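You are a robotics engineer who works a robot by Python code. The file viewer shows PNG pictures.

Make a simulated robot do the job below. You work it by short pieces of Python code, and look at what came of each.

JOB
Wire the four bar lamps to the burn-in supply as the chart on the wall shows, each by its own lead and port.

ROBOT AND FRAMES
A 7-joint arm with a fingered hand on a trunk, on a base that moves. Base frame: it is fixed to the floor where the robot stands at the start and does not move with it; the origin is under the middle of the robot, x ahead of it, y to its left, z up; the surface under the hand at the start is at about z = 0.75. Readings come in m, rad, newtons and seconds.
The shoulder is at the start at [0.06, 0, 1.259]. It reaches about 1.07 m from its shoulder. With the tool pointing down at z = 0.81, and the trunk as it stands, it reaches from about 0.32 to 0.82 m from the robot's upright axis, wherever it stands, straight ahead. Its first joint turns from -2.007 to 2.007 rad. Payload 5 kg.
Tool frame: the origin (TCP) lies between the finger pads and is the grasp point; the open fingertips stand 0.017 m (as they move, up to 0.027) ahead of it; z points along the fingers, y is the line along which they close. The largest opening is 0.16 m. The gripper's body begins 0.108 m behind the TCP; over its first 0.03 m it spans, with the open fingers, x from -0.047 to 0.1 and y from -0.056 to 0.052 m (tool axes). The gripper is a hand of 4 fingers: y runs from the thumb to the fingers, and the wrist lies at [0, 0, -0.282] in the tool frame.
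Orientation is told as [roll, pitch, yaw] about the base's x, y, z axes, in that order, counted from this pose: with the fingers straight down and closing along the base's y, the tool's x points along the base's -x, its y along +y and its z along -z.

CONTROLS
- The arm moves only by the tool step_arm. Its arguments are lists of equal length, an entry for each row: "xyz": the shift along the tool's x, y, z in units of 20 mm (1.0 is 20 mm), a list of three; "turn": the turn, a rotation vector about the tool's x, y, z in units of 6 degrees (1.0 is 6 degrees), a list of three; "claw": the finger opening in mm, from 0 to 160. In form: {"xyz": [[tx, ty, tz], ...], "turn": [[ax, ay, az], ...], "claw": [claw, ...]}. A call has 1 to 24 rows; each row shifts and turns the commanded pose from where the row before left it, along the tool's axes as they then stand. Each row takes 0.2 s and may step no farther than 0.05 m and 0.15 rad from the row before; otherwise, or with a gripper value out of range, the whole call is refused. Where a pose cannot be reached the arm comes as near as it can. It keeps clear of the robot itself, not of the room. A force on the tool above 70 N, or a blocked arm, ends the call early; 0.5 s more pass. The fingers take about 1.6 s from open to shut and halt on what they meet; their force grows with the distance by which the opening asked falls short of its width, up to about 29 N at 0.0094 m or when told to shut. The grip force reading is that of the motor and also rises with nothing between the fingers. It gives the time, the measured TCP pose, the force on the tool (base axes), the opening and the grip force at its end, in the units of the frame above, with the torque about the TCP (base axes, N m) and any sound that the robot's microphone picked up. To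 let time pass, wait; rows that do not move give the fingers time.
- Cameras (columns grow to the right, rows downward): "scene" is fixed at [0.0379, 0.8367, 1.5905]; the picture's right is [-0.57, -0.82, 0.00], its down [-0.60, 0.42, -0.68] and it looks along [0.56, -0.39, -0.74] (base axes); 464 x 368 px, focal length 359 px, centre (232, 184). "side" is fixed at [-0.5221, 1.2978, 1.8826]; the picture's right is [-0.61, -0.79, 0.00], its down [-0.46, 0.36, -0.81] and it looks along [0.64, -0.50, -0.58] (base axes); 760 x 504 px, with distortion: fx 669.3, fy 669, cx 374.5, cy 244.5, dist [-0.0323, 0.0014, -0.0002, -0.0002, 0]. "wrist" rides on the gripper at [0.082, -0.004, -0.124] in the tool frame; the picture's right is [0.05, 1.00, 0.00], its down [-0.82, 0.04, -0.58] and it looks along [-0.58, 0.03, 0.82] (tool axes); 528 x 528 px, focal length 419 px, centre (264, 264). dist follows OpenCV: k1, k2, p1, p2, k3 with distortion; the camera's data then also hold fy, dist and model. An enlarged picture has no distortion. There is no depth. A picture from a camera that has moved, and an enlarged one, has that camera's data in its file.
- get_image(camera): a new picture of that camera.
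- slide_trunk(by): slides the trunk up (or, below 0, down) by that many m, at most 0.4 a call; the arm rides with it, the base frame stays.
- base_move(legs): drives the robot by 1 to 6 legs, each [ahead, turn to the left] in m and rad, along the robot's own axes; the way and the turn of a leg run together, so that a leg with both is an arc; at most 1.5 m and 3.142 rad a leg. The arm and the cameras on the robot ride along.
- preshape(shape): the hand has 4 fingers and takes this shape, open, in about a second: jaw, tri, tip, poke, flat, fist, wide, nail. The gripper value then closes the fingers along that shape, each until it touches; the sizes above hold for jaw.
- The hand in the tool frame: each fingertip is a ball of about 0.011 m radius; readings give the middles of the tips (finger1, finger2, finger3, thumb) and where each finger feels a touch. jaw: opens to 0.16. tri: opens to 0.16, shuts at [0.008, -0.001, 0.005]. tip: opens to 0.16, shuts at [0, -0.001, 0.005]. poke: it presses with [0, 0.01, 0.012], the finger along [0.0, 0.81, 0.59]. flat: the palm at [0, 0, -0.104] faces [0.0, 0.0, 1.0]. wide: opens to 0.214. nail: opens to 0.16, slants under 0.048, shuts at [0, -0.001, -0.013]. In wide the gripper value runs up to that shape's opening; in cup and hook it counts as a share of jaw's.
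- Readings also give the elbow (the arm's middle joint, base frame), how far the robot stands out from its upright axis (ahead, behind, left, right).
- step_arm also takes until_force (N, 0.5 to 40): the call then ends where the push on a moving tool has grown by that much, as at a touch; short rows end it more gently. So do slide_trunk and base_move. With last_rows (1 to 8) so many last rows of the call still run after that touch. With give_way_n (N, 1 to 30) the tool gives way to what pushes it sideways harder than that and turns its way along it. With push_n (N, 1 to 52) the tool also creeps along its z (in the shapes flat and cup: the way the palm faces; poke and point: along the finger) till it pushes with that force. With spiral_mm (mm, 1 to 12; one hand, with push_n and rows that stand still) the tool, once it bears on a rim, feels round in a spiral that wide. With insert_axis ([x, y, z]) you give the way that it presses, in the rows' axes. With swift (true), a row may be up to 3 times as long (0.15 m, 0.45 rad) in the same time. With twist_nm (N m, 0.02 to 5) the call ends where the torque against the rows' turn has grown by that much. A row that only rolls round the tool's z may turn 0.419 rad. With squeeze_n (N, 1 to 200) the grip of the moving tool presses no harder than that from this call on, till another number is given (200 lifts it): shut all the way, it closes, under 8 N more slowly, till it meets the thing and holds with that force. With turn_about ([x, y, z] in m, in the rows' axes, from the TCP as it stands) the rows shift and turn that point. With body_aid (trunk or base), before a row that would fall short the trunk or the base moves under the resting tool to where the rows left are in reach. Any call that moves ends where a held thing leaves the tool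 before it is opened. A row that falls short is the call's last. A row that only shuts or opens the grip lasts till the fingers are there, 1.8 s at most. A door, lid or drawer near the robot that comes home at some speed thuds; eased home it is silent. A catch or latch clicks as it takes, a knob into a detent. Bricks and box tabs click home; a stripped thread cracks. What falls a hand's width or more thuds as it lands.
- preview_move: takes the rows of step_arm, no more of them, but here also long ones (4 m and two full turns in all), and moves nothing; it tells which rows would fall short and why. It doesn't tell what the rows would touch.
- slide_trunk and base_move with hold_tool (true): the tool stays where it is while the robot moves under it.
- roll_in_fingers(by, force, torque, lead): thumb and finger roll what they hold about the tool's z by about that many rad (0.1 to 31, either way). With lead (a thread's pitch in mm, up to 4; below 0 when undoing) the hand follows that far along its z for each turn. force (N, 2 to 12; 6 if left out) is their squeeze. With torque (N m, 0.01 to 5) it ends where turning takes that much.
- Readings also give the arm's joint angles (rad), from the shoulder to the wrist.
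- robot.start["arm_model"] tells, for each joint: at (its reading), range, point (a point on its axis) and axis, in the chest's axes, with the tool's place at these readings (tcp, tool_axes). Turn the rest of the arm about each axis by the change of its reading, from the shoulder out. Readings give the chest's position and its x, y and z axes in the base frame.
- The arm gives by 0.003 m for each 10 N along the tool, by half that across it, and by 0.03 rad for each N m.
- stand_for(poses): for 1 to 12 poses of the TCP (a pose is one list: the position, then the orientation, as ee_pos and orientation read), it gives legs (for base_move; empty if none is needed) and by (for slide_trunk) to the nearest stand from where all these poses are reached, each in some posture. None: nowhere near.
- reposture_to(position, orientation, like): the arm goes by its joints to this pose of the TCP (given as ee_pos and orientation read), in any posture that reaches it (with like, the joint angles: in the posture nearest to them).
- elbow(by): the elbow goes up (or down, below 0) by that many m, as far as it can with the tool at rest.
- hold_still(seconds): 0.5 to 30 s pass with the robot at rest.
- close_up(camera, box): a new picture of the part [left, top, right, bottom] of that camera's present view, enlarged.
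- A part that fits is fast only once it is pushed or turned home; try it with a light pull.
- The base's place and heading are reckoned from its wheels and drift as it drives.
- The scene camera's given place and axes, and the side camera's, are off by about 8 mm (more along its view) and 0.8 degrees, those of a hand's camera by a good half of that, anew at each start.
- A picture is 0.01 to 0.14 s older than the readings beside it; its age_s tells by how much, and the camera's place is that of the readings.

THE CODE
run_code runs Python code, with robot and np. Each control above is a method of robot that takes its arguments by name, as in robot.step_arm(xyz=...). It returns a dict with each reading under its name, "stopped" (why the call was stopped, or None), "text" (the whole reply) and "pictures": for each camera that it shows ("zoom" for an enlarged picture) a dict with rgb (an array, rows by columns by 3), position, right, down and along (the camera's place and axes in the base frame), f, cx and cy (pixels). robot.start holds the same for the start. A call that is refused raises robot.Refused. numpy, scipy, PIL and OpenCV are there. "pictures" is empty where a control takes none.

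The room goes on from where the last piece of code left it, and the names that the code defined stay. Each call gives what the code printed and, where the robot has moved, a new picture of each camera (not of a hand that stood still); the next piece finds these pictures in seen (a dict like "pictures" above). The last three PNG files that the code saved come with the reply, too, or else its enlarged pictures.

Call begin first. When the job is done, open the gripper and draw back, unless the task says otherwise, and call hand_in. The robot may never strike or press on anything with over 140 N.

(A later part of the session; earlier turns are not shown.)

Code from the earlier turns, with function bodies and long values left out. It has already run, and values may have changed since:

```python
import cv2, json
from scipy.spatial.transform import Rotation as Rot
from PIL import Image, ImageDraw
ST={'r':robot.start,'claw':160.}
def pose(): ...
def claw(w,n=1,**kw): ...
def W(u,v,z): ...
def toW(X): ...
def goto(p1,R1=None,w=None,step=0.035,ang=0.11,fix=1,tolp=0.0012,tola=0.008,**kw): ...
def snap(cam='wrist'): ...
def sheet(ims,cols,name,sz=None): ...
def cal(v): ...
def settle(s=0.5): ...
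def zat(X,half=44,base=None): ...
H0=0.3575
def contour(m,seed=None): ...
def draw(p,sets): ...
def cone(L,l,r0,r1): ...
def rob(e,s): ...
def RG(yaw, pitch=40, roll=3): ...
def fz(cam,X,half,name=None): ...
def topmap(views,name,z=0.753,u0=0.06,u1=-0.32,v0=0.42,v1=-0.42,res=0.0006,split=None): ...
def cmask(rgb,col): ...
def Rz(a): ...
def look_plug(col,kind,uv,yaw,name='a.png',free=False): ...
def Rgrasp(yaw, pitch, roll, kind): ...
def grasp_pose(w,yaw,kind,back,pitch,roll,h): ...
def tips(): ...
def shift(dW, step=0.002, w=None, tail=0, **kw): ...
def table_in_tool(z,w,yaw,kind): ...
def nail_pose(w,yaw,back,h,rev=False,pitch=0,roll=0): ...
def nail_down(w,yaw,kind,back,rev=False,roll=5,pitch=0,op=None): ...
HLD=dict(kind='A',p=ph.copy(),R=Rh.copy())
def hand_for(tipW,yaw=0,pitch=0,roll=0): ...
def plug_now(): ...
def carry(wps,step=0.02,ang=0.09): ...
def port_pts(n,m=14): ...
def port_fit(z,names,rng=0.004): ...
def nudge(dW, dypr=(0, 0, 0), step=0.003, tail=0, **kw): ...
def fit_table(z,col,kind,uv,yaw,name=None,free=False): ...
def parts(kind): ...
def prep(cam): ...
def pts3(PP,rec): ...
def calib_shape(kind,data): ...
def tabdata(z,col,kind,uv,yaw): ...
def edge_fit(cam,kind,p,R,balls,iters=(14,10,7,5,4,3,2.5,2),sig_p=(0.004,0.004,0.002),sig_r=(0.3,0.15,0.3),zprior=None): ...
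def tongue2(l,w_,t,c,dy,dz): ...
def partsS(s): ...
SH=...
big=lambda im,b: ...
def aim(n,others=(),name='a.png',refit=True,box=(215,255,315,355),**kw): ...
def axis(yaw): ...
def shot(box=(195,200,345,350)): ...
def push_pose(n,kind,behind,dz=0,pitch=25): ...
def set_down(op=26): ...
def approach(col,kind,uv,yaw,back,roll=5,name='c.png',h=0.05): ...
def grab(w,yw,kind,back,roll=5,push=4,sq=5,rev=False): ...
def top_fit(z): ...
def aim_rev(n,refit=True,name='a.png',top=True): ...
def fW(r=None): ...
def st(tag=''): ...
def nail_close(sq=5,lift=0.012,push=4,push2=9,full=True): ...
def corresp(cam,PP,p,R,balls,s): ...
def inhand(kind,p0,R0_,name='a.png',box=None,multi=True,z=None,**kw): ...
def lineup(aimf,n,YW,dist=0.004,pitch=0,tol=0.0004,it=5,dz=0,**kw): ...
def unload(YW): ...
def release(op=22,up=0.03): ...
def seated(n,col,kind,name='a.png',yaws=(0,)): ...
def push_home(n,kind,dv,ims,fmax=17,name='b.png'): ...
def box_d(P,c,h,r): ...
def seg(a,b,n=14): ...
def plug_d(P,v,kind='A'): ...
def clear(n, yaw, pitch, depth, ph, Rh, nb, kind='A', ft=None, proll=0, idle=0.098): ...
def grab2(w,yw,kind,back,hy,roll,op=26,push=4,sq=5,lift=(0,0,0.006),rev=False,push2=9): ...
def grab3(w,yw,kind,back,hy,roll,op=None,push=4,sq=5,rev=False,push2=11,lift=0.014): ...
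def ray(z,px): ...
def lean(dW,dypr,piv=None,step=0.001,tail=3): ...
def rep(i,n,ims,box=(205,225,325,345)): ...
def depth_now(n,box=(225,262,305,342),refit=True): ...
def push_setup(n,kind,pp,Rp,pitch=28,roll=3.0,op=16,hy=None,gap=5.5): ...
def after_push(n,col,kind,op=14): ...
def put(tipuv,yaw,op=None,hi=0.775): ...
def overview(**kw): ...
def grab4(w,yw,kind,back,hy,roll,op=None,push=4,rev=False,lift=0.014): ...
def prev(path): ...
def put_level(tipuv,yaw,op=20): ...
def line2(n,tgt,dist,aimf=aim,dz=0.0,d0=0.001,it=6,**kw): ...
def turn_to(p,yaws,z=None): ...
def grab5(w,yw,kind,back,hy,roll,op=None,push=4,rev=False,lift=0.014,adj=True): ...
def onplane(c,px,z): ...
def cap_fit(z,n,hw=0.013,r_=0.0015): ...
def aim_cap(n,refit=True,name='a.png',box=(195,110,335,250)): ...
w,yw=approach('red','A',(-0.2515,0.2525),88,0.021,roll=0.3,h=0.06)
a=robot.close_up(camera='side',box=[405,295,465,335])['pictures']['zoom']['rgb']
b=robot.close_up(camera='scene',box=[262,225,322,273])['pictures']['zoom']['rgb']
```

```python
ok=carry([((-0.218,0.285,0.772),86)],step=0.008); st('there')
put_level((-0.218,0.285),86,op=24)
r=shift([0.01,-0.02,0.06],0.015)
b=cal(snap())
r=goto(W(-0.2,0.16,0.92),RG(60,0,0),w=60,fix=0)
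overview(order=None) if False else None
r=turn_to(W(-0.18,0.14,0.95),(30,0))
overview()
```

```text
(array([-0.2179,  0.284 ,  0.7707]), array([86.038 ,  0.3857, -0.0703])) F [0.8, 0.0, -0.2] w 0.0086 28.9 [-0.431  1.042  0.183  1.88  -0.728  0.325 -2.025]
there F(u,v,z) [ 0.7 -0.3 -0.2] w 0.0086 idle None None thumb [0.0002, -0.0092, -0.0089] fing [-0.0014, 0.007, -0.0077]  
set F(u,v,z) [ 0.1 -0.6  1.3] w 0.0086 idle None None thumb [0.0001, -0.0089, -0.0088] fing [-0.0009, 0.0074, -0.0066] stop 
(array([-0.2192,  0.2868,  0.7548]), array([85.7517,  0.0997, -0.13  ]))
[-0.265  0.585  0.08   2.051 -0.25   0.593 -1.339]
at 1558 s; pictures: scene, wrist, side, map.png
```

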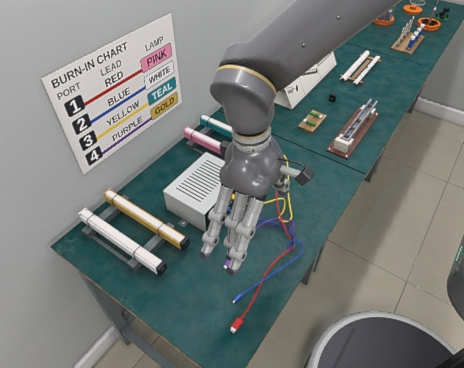

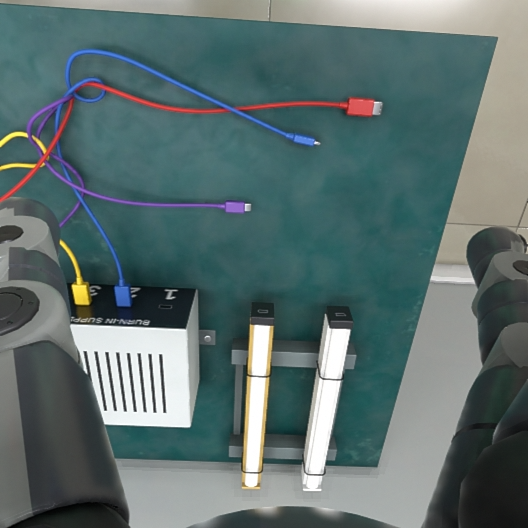

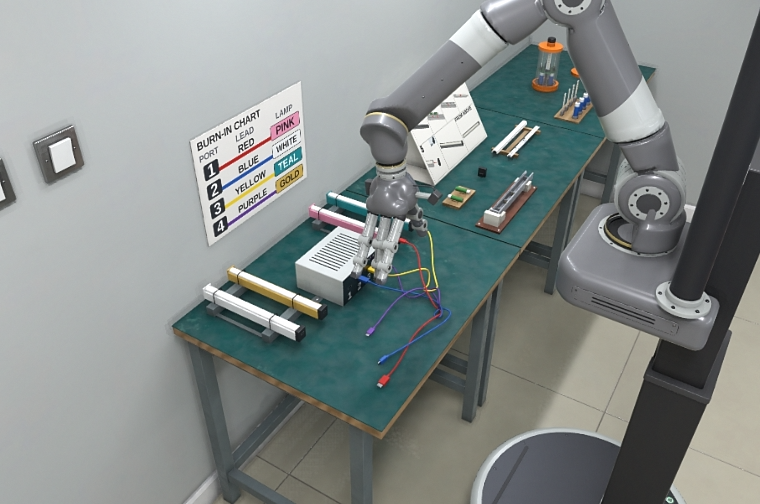

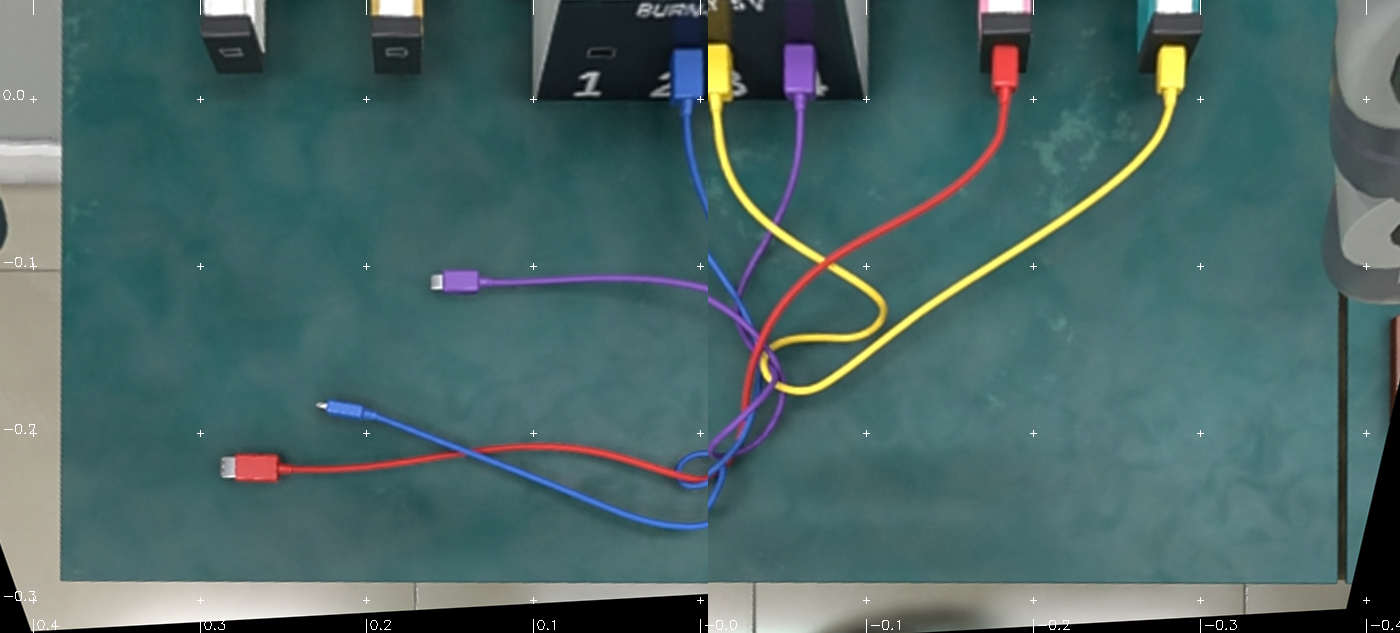

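```python
r=goto(W(-0.18,0.18,0.90),RG(0,0,0),w=40,fix=0)
r=turn_to(W(-0.185,0.21,0.85),(40,80))
p,R=nail_pose((-0.184,0.224),80,0.012,0.045,False,0,5); r=goto(p,R,w=20,fix=0); st('over')
settle(); b=cal(snap()); X=W(-0.186,0.213,0.7565); z=zat(X,60,b)
PP=partsS(SH['C']); 
Rs=Rot.from_euler('ZYX',[H0+np.radians(80),0,np.pi/2]).as_matrix(); ps=W(-0.184,0.224,0.7565)
im=draw(z,[(PP[k]@Rs.T+ps,(0,255,0)) for k in 'BK']); sheet([z['rgb'],im],2,'a.png')
```

```text
[-0.173  0.871  0.353  1.941 -0.792  0.517 -2.115]
over F(u,v,z) [0.2 0.7 0.4] w 0.0246 idle None None thumb None fing None  
at 1565 s; pictures: scene, wrist, side, a.png
```

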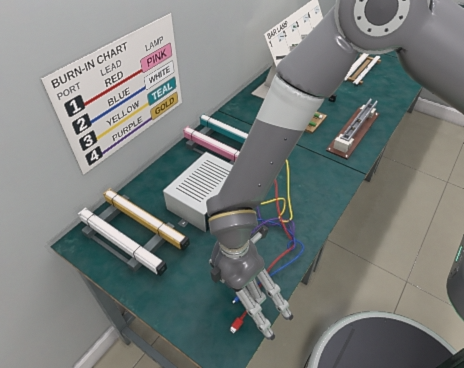

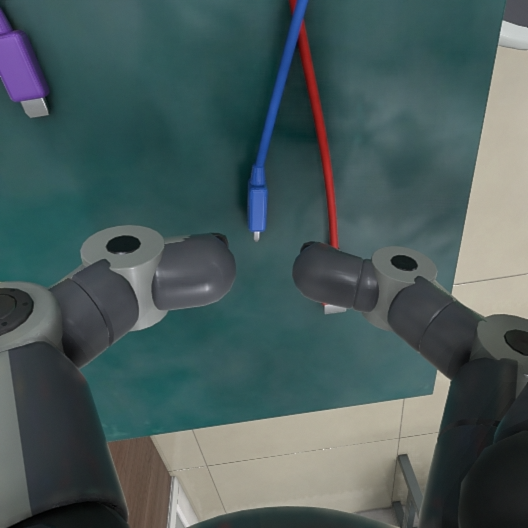

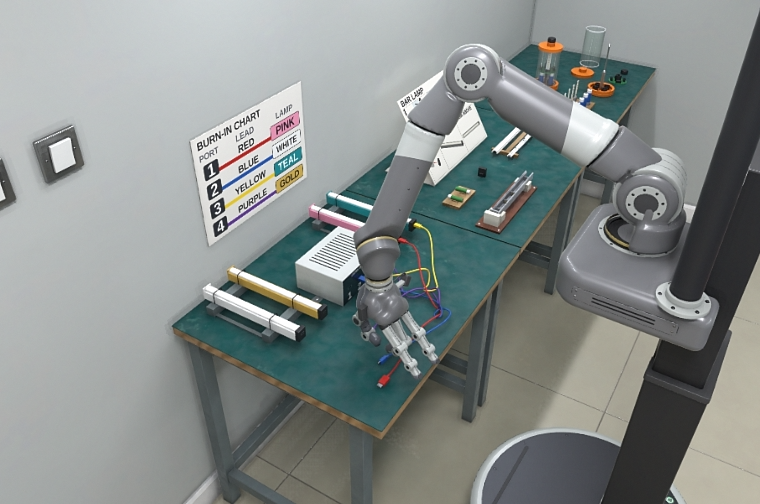

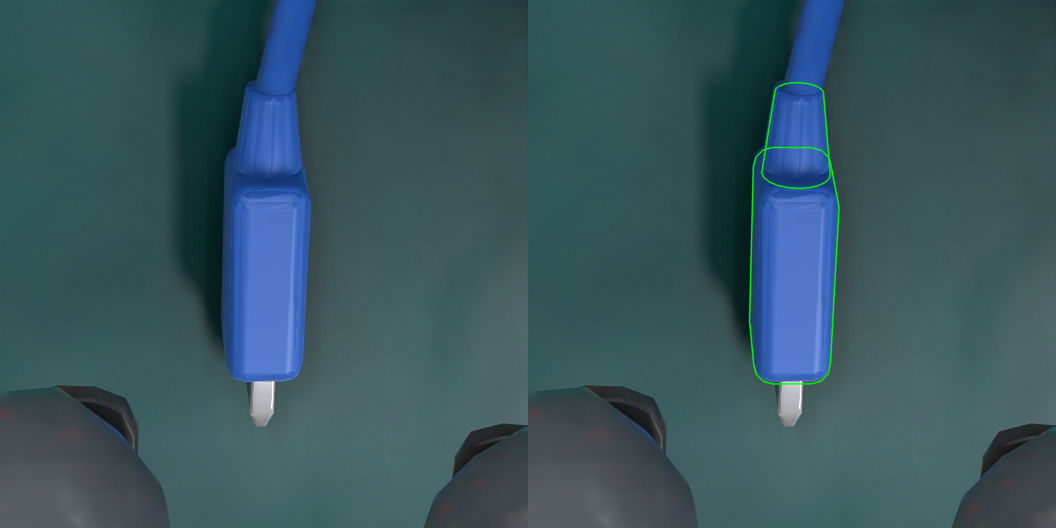

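```python
c=np.array([-0.184,0.224])-0.012*axis(80)[:2]
nail_down(c,80,'C',0,roll=5,op=17)
ims=[shot((195,180,345,330))]
r=claw(0,3,push_n=2,squeeze_n=5); st('closed %.4f'%pose()[0][2])
r=claw(0,4,squeeze_n=12); st('12 N'); ims.append(shot((195,180,345,330)))
r=shift([0,0,0.005],0.0015,tail=1); r=shift([0,0,0.012],0.003,tail=1); r=claw(0,3,squeeze_n=15); st('lifted gf %.0f'%r['gripper_force']); ims.append(shot((195,180,345,330)))
sheet(ims,3,'a.png')
```

```text
t 1571.9 stop None p [0.3434, 0.6015, 0.7507] o [0.088, -0.003, 1.761] F [-0.7, 1.2, 1.3] T [0.0, -0.01, 0.04] w 0.017 gf 0.1
    mean force : [-0.14, -0.22, 2.02]
    touch : [None, None, None, [-0.0004, -0.0226, -0.0015]]
closed 0.7503 F(u,v,z) [-0.3  0.2  1.2] w 0.0044 idle None [-0.0297, 0.1046, 0.0088] thumb [-0.0007, -0.0067, -0.0107] fing [0.0002, 0.0028, -0.0126]  
12 N F(u,v,z) [-1.   0.6  3. ] w 0.0031 idle [0.0293, 0.097, 0.009] [-0.0295, 0.1011, 0.0098] thumb [0.0, -0.0052, -0.0122] fing [0.0003, 0.0031, -0.0128]  
lifted gf 15 F(u,v,z) [ 0.3 -0.  -0. ] w 0.0032 idle None None thumb [-0.0009, -0.0046, -0.013] fing [0.0004, 0.0034, -0.0131]
at 1578 s; pictures: scene, wrist, side, a.png
```

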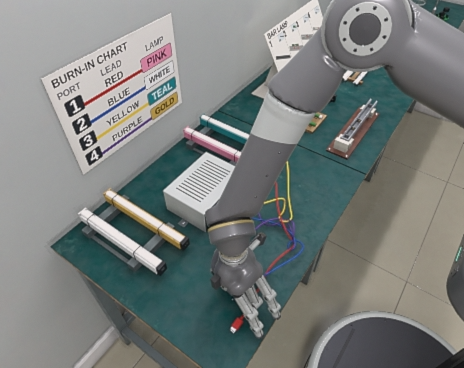

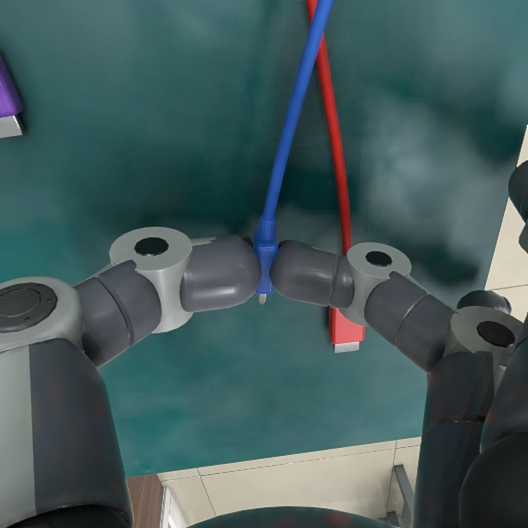

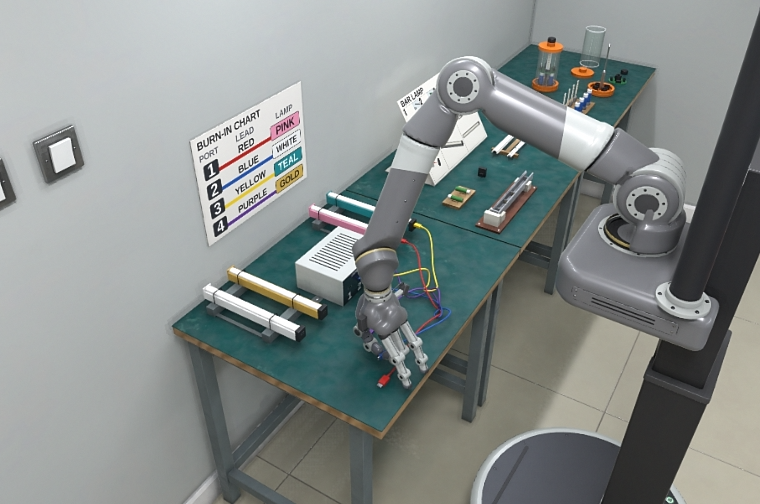

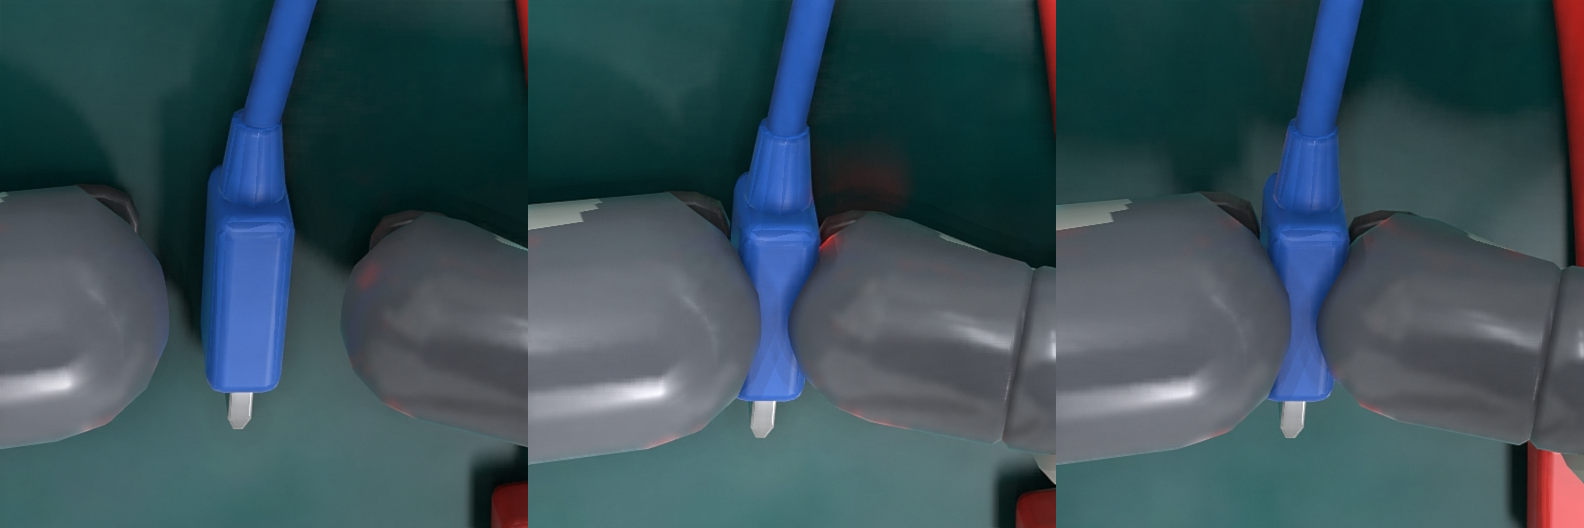

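```python
p0,R0_=pose(); print(toW(p0))
r=goto(W(-0.253,0.205,0.768),RG(90,0,-1),step=0.008,ang=0.04,fix=1); st('moved')
r=goto(W(-0.253,0.205,0.756),step=0.004,fix=0)
r=shift([0,0,-0.008],0.00075,until_force=2.5); st('set %.4f'%pose()[0][2]); ims=[shot((195,180,345,330))]
assert pose()[0][2]<0.7535
settle(1); r=claw(17,4); ims.append(shot((195,180,345,330))); r=shift([0,0,0.045],0.006); ims.append(snap()['rgb'])
sheet(ims,3,'a.png')
```

```text
[-0.1883  0.2129  0.766 ]
moved F(u,v,z) [0.  0.4 0. ] w 0.0025 idle None None thumb [-0.0012, -0.0059, -0.0137] fing [-0.0006, 0.0025, -0.0136]  
set 0.7485 F(u,v,z) [ 0.3 -0.1  1.3] w 0.0029 idle None None thumb [0.0002, -0.0051, -0.0127] fing [0.0001, 0.0032, -0.0125] stop
at 1589 s; pictures: scene, wrist, side, a.png
```

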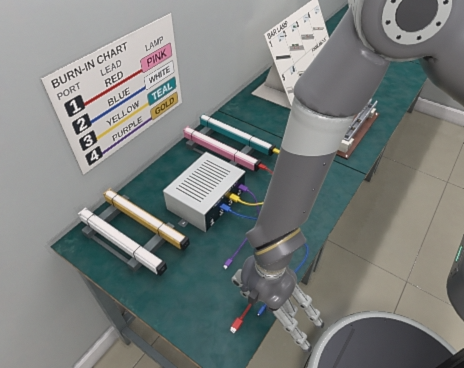

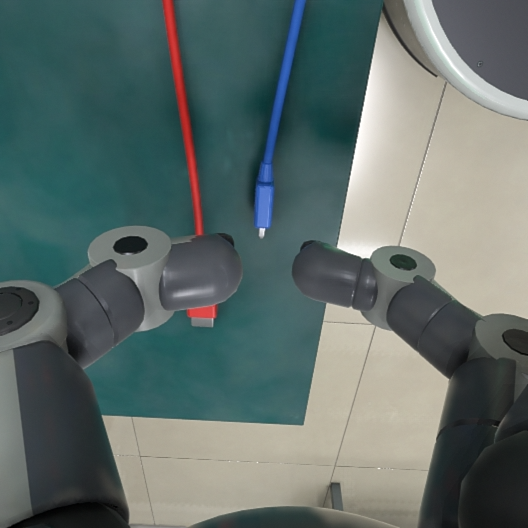

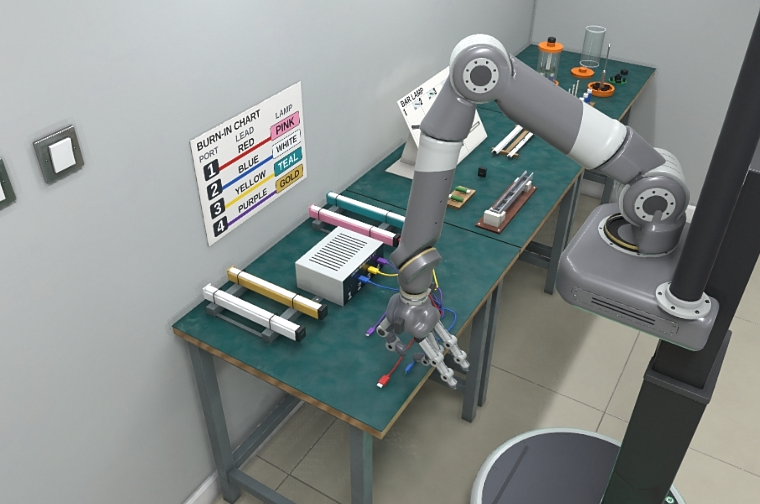

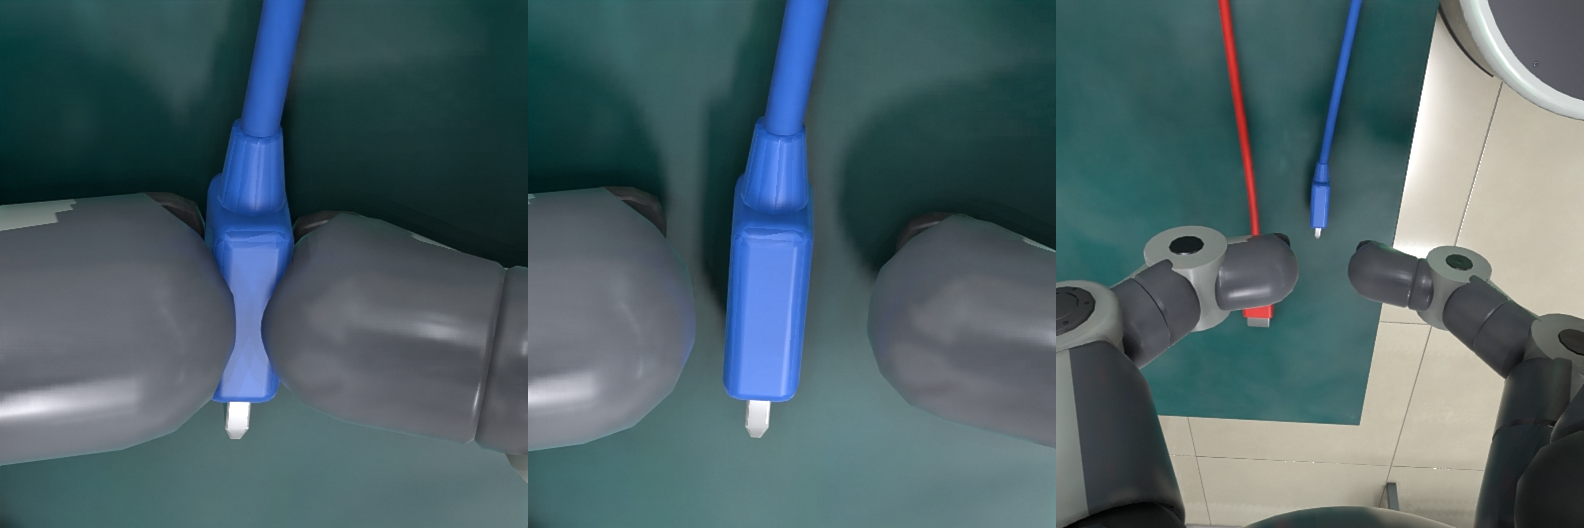

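```python
w,yw=approach('red','A',(-0.2197,0.278),86,0.021,roll=0.3,h=0.05)
assert abs(yw-86)<12
grab5(w,yw,'A',0.021,yw,0.3,op=23)
```

```text
red A front at [-0.2209  0.2784  0.7544] yaw 89.5 tilt [-0.0001  0.    ] inliers 252 / 262
[[-0.3486  0.2345  0.8167]
 [-0.2482  0.2571  0.8134]
 [-0.3441  0.2941  0.8167]
 [-0.197   0.2538  0.8141]]
hover F(u,v,z) [-0.6 -0.1  0. ] w 0.0224 idle None None thumb None fing None  
t 1597.6 stop None p [0.2958, 0.6319, 0.7499] o [0.001, 0.008, 1.92] F [-0.1, 0.1, -0.2] T [0.01, -0.01, 0.02] w 0.0231 gf 0.2
    mean force : [-0.36, 0.03, 0.16]
table in tool [-21.4686  -1.1741  -5.0019]
in hand: front [-21.3  -1.3  -5. ] tip [-30.3  -1.3  -5.1] y,p(down+),r(left up+) [-0.1 -0.4 -0.1] cost 0.07
height of a lying plug in tool -4.3
pinch spot in tool [-0.3019 -1.2622 -4.8721]
closed 0.7479 F(u,v,z) [0.6 0.1 3.8] w 0.0136 idle None None thumb [0.0004, -0.0127, -0.0086] fing [0.0001, 0.0066, -0.0112]  
12 N 0.7480 gf 12 F(u,v,z) [0.  0.2 1.4] w 0.0111 idle None None thumb [0.0, -0.0106, -0.0106] fing [-0.0002, 0.0077, -0.0102]  
full 0.7481 gf 29 F(u,v,z) [ 0.2 -0.1  2.5] w 0.0097 idle None None thumb [-0.0001, -0.0097, -0.0088] fing [-0.0001, 0.0068, -0.0079]  
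lifted gf 29 F(u,v,z) [-0.1  0.3 -0.2] w 0.009 idle None None thumb [0.0001, -0.0093, -0.0093] fing [-0.0001, 0.0074, -0.008]  
in hand: front [-21.   -1.1  -6.8] tip [-30.   -1.   -6.9] y,p(down+),r(left up+) [ 0.1 -0.6  0.5] cost 0.07
[[ 0.0303  0.0944  0.0051]
 [ 0.0002  0.0141 -0.0117]
 [-0.0302  0.0956  0.0037]
 [ 0.0001 -0.0178 -0.0155]]
at 1606 s; pictures: scene, wrist, side, c.png, a.png
```

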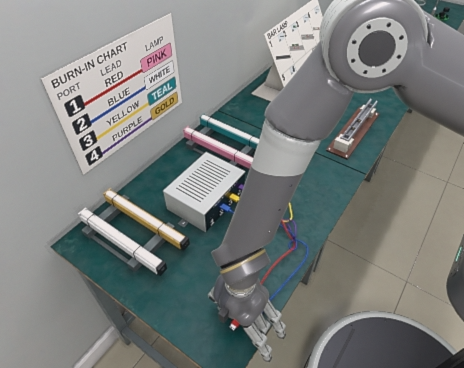

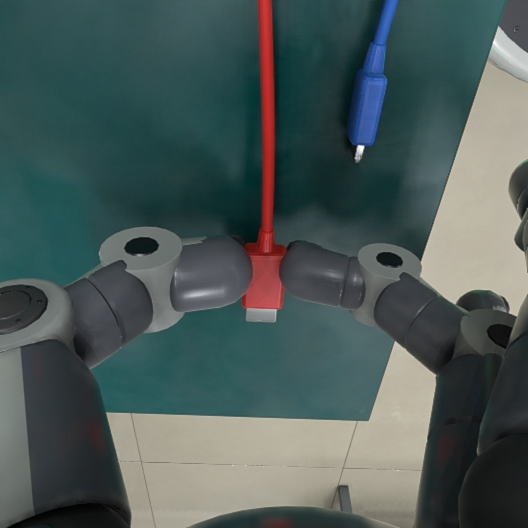

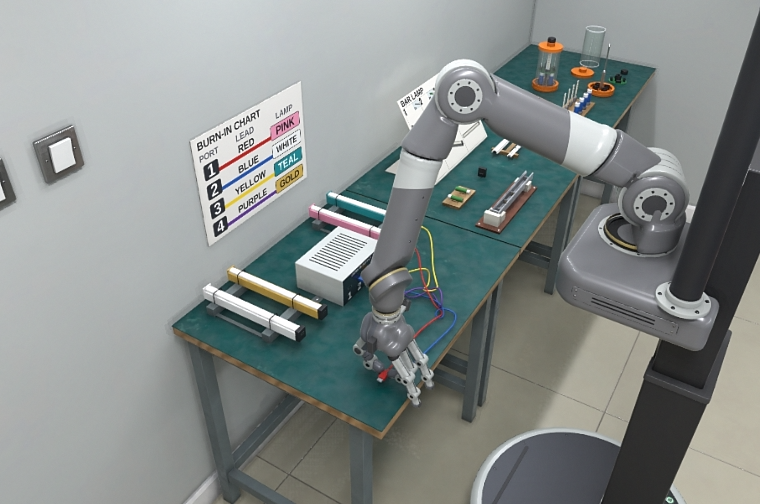

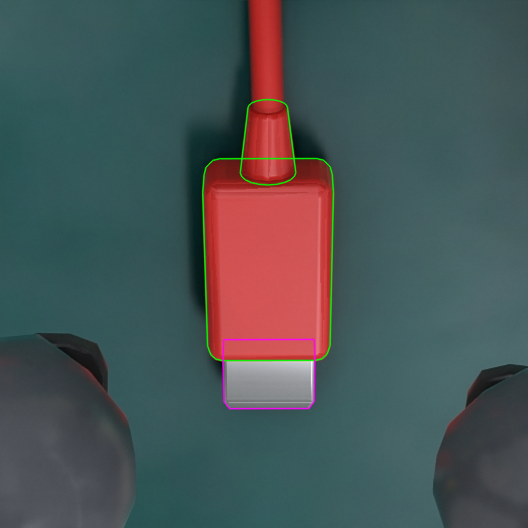

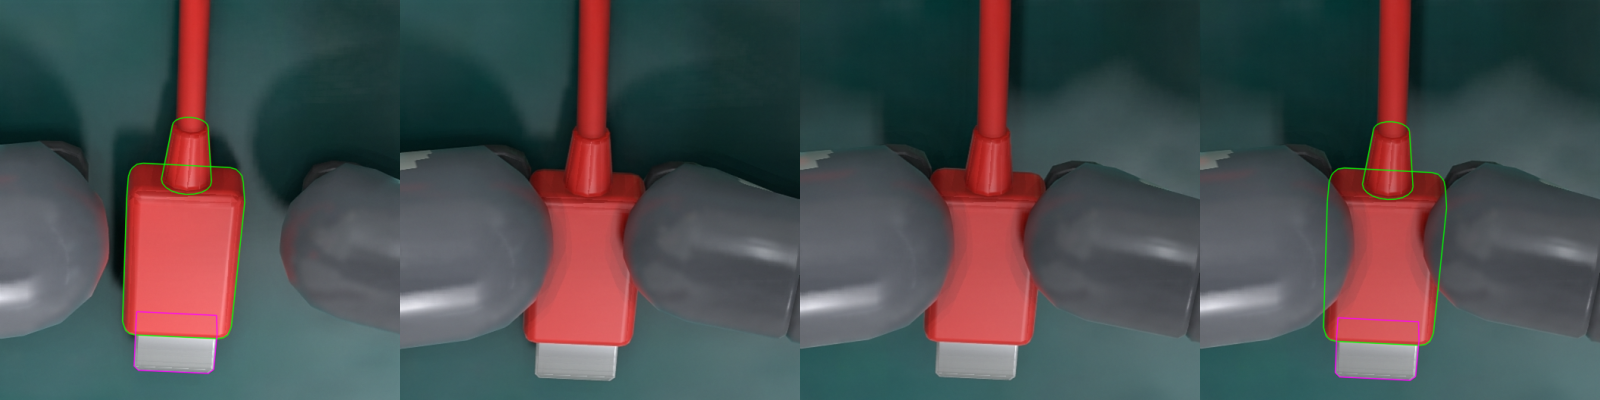

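```python
path=[((-0.215,0.27,0.81),85),((-0.13,0.215,0.82),55),((-0.075,0.125,0.82),28),((-0.04,0.066,0.812),10)]
prev(path)
ok=carry(path,step=0.015); st('there')
assert ok
r=goto(*hand_for((-0.018,0.069-0.019*np.tan(np.radians(10)),0.7975),10,1,-3),fix=0,step=0.004); st('near')
err,e=aim(1,others=())
```

```text
every row is in reach
(array([-0.2181,  0.2689,  0.8104]), array([85.0282, -0.2717,  0.3398])) F [0.2, -0.5, -0.4] w 0.009 29.7 [-0.312  0.956  0.286  1.95  -0.864  0.403 -1.969]
(array([-0.1291,  0.2167,  0.8197]), array([54.8351,  0.2443,  0.1688])) F [0.2, -0.3, -0.5] w 0.009 29.3 [-0.197  0.979  0.267  1.806 -0.703  0.515 -1.806]
(array([-0.0751,  0.1234,  0.8213]), array([28.1372, -0.1565, -0.0037])) F [0.5, 0.1, -0.5] w 0.009 29.3 [-0.07   0.991  0.215  1.74  -0.572  0.538 -1.641]
(array([-0.0375,  0.0674,  0.8113]), array([10.4882, -0.3287,  0.1679])) F [-0.2, -0.2, 0.2] w 0.0086 28.9 [-0.009  1.04   0.176  1.639 -0.485  0.576 -1.524]
there F(u,v,z) [-0.3 -0.1  0.2] w 0.0086 idle None None thumb [0.0006, -0.0096, -0.0086] fing [0.0003, 0.0071, -0.0069]  
near F(u,v,z) [ 0.9  0.5 -1.6] w 0.0086 idle None None thumb [0.0001, -0.0086, -0.0088] fing [0.0002, 0.007, -0.0064]  
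in hand: front [-20.3  -1.2  -7.3] tip [-29.3  -1.2  -7.3] y,p(down+),r(left up+) [-0.1 -0.1  0.4] cost 0.09
port shift [-0.1  0.7  0.2] score 35.7 TIP rel. port (mm) [-20.3  -4.2   3.1] ypr [ 9.4  1.5 -3.3]
at 1614 s; pictures: scene, wrist, side, a.png
```

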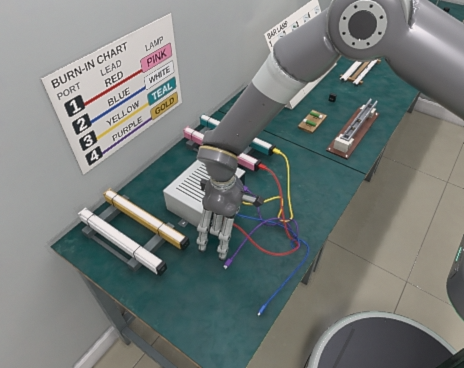

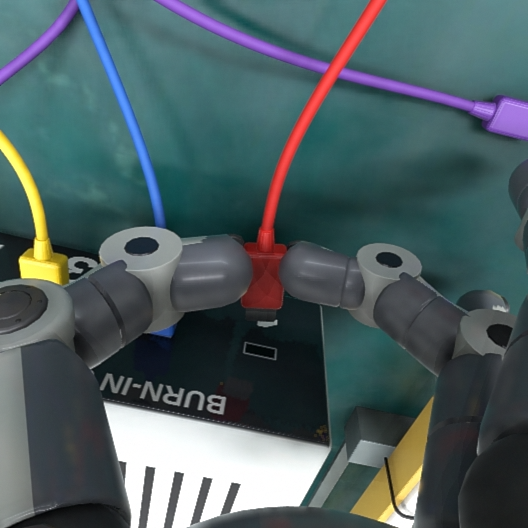

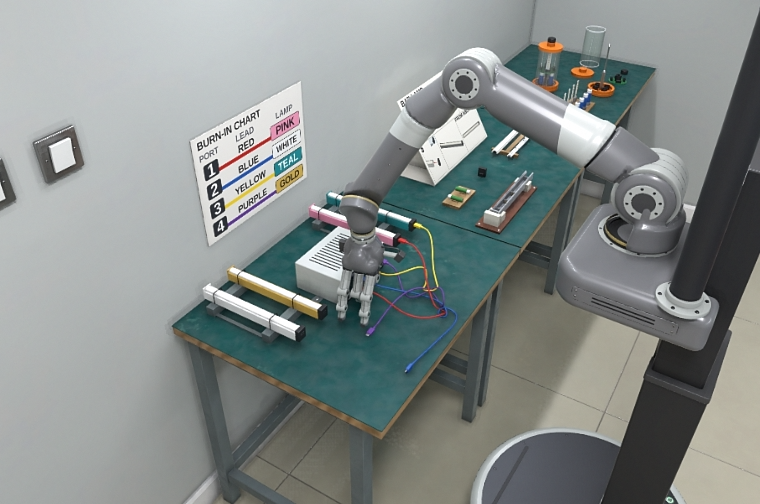

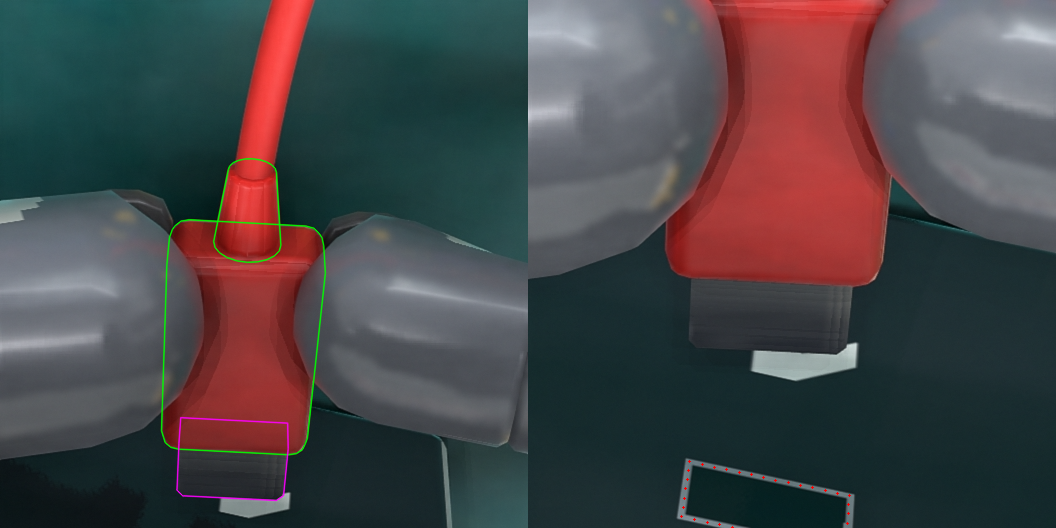

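```python
HLD['p']=np.array([-0.0208,-0.00115,-0.0068])
BA=(215,265,315,365)
err,e=line2(1,(10,2,-3),0.004,box=BA); st('lined')
```

```text
port shift [-0.1  0.7  0.3] score 50.8 TIP rel. port (mm) [-19.8  -4.    2.6] ypr [ 9.4  1.5 -3.3]
adj F(u,v,z) [0.1 0.  0.5] w 0.0086 idle None None thumb [0.0002, -0.01, -0.0089] fing [-0.0001, 0.0067, -0.007]  
port shift [-0.2  0.3  0.1] score 38.5 TIP rel. port (mm) [-3.   0.1 -0.5] ypr [10.2  2.1 -3.4]
adj F(u,v,z) [0.2 0.7 0.8] w 0.0086 idle None None thumb [0.0, -0.0103, -0.0086] fing [-0.0003, 0.0072, -0.0068]  
port shift [-0.2  0.1 -0.2] score 39.5 TIP rel. port (mm) [-3.5 -0.9  0.4] ypr [10.3  1.8 -2.7]
lined F(u,v,z) [-0.3  0.7  0.8] w 0.0086 idle None None thumb [0.0003, -0.0098, -0.0089] fing [-0.0002, 0.0064, -0.007]
at 1618 s; pictures: scene, wrist, side, a.png
```

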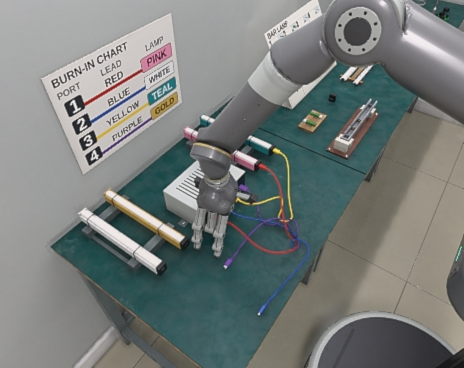

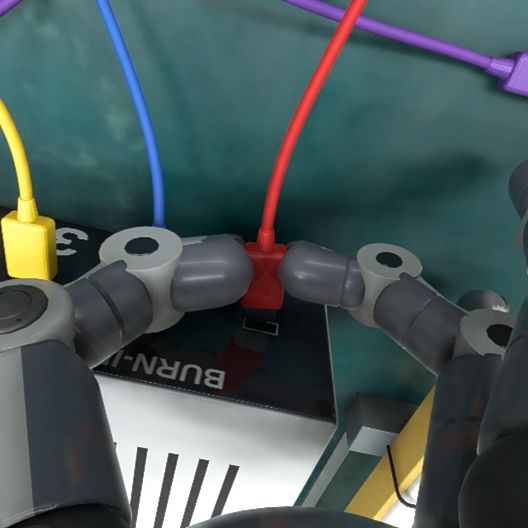

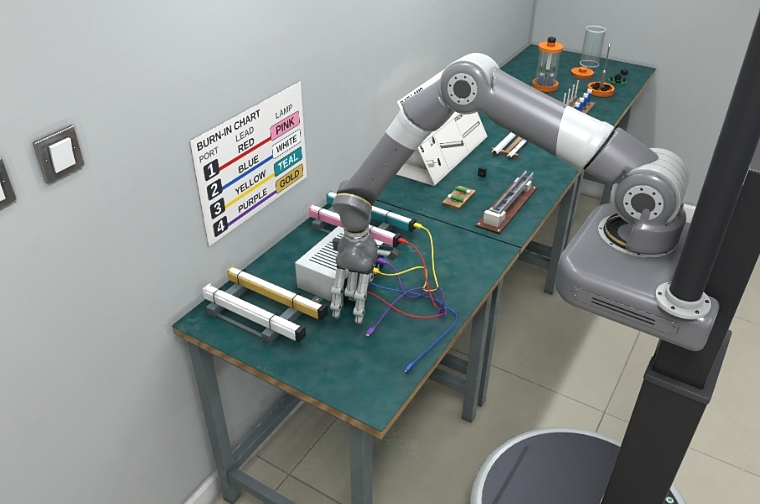

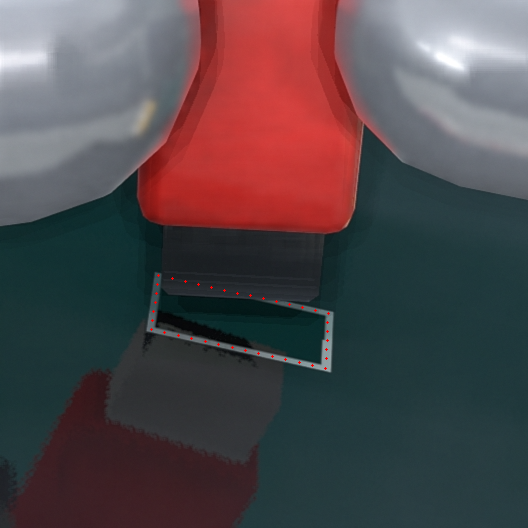

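```python
BA=(215,265,310,360); ims=[]
d=np.array([np.cos(np.radians(10)),np.sin(np.radians(10)),-0.04])
r=shift(0.0028*d,0.001,tail=2); rep('pre',1,ims,BA)
for i in range(8):
    F=fW(); r=shift(0.0012*d+[0,0,0],0.0006,tail=2); rep(i,1,ims,BA)
    if abs(fW()[0])>8: break
sheet(ims[-6:],3,'b.png')
pp,Rp=seated(1,'red','A',yaws=(10,))
```

```text
pre F(u,v,z) [0.5 0.1 0.5] w 0.0086 idle None None thumb [-0.0004, -0.0096, -0.0084] fing [-0.0005, 0.0069, -0.0074]  
   tip [-1.8 -0.9 -0.3] [10.2  1.8 -2.7] T [0.0, -0.03, -0.04]
0 F(u,v,z) [-2.5  0.6  0.7] w 0.0086 idle None None thumb [0.0002, -0.0099, -0.0096] fing [0.0, 0.0075, -0.0077]  
   tip [-0.6 -0.3 -0. ] [10.3  1.8 -2.7] T [-0.03, -0.04, 0.02]
1 F(u,v,z) [-3.3  1.3  1.1] w 0.0086 idle None None thumb [0.0003, -0.01, -0.0081] fing [-0.0019, 0.0072, -0.0068]  
   tip [-0.1  0.1  0. ] [10.4  1.8 -2.4] T [0.01, -0.05, 0.04]
2 F(u,v,z) [-4.2  1.8  1.1] w 0.0085 idle None None thumb [0.0003, -0.0106, -0.0083] fing [-0.0009, 0.0061, -0.0071]  
   tip [ 0.8 -0.1  0. ] [10.4  1.8 -2.4] T [0.0, -0.06, 0.06]
3 F(u,v,z) [-5.1  1.9  1. ] w 0.0085 idle None None thumb [-0.0002, -0.0105, -0.0077] fing [-0.0007, 0.0071, -0.0056]  
   tip [2.6 0.6 0.2] [10.3  1.9 -2.6] T [-0.04, -0.04, 0.03]
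4 F(u,v,z) [-6.4  1.2  3.3] w 0.0085 idle None None thumb [0.0002, -0.0105, -0.0077] fing [-0.0012, 0.0064, -0.0058]  
   tip [ 2.9  0.6 -0.2] [10.3  1.9 -2.7] T [0.01, -0.1, 0.02]
5 F(u,v,z) [-7.3  0.4  1.6] w 0.0085 idle None None thumb [-0.0006, -0.0101, -0.0083] fing [-0.0006, 0.0081, -0.0054]  
   tip [ 3.4 -0.  -0. ] [10.2  1.8 -2.8] T [-0.01, -0.09, 0.01]
6 F(u,v,z) [-9.3  1.4  2.1] w 0.0085 idle None None thumb [0.0002, -0.0094, -0.0086] fing [-0.0012, 0.0072, -0.0052]  
   tip [ 3.7  0.  -0.3] [10.3  2.1 -2.6] T [0.03, -0.09, 0.04]
port 1 gap 4.8 mm dv,dz [-0.1  0. ] yaw,pitch [11.  -0.8] port shift [-0.  -0.3  0.1] score 24
at 1628 s; pictures: scene, wrist, side, b.png, a.png
```

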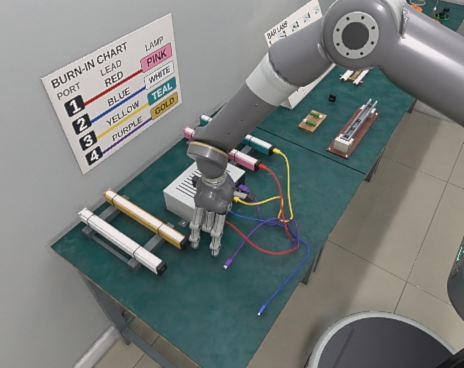

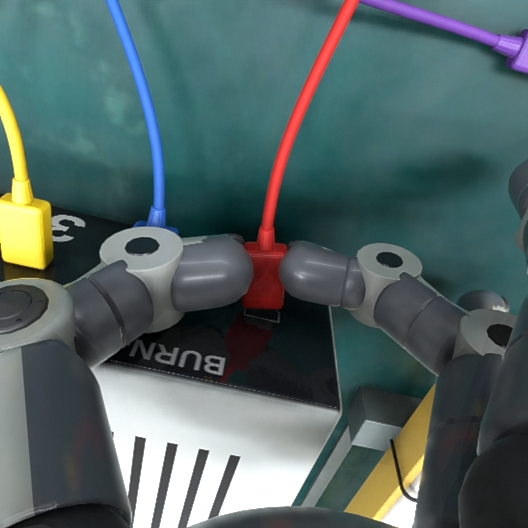

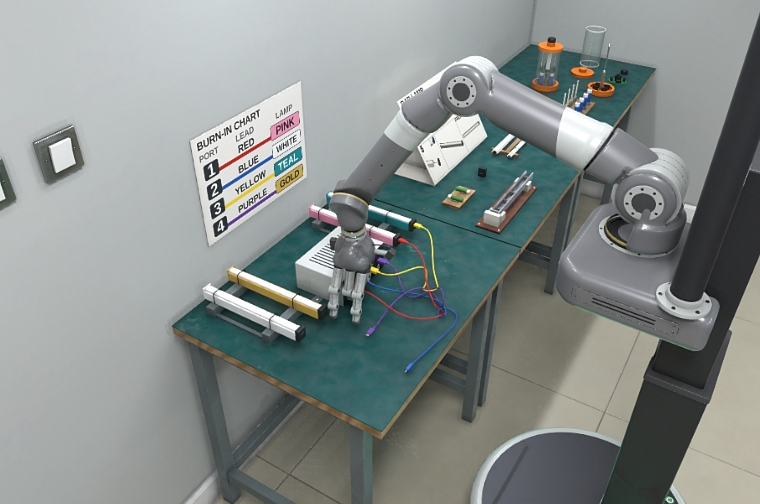

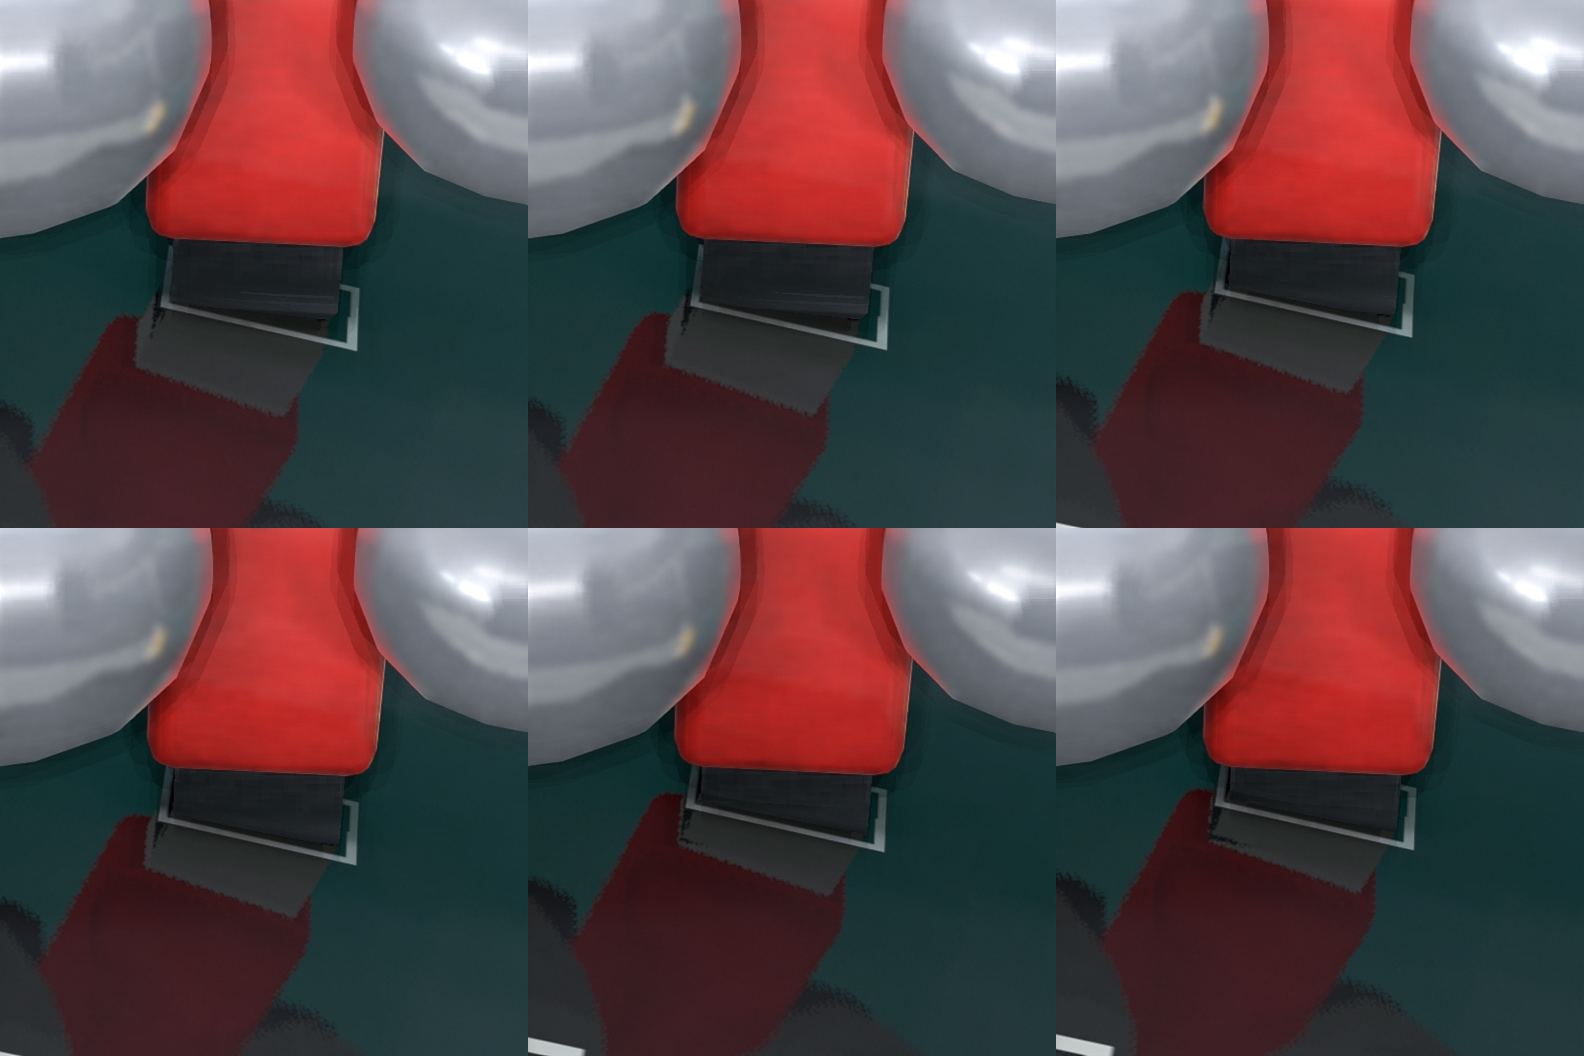

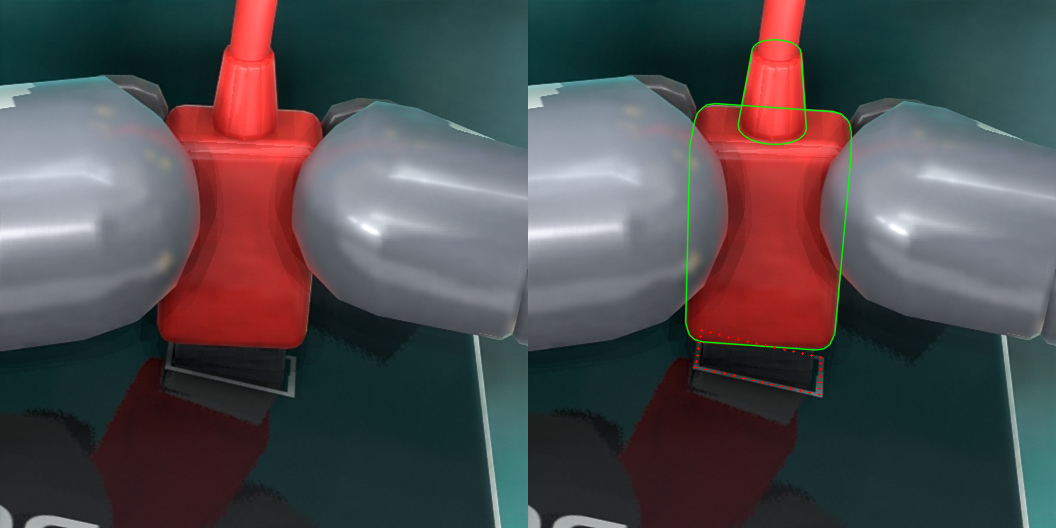

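```python
ims=[]
for i in range(3):
    r=nudge([0.0007,0.0001,0.0002],(-0.4,0,0),step=0.0006,tail=3); rep(i,1,ims,BA)
    t=ST['r'].get('touch') or [None]*4
    if abs(fW()[0])>11.5 or t[2] is not None: break
sheet(ims,3,'b.png')
pp,Rp=seated(1,'red','A',yaws=(10,))
```

```text
0 F(u,v,z) [-10.4   0.4   3.5] w 0.0085 idle None None thumb [-0.0001, -0.0103, -0.0088] fing [-0.0022, 0.0082, -0.0061]  
   tip [ 4.   0.1 -0.4] [ 9.8  2.1 -2.7] T [-0.01, -0.09, 0.04]
1 F(u,v,z) [-9.6 -0.3  2.5] w 0.0085 idle None None thumb [-0.0004, -0.0096, -0.0089] fing [-0.0008, 0.0072, -0.0059]  
   tip [ 5.3  1.1 -0.6] [ 9.1  2.3 -2.8] T [0.02, -0.13, 0.04]
2 F(u,v,z) [-9.9 -0.6  2.8] w 0.0085 idle None None thumb [0.0, -0.01, -0.0089] fing [-0.0012, 0.0077, -0.0056]  
   tip [ 5.4  1.1 -0.6] [ 9.1  2.3 -2.8] T [0.02, -0.11, 0.01]
port 1 gap 4.3 mm dv,dz [-0.1  0. ] yaw,pitch [ 9.7 -0.7] port shift [-0.2  1.3  0.5] score 22
at 1631 s; pictures: scene, wrist, side, b.png, a.png
```

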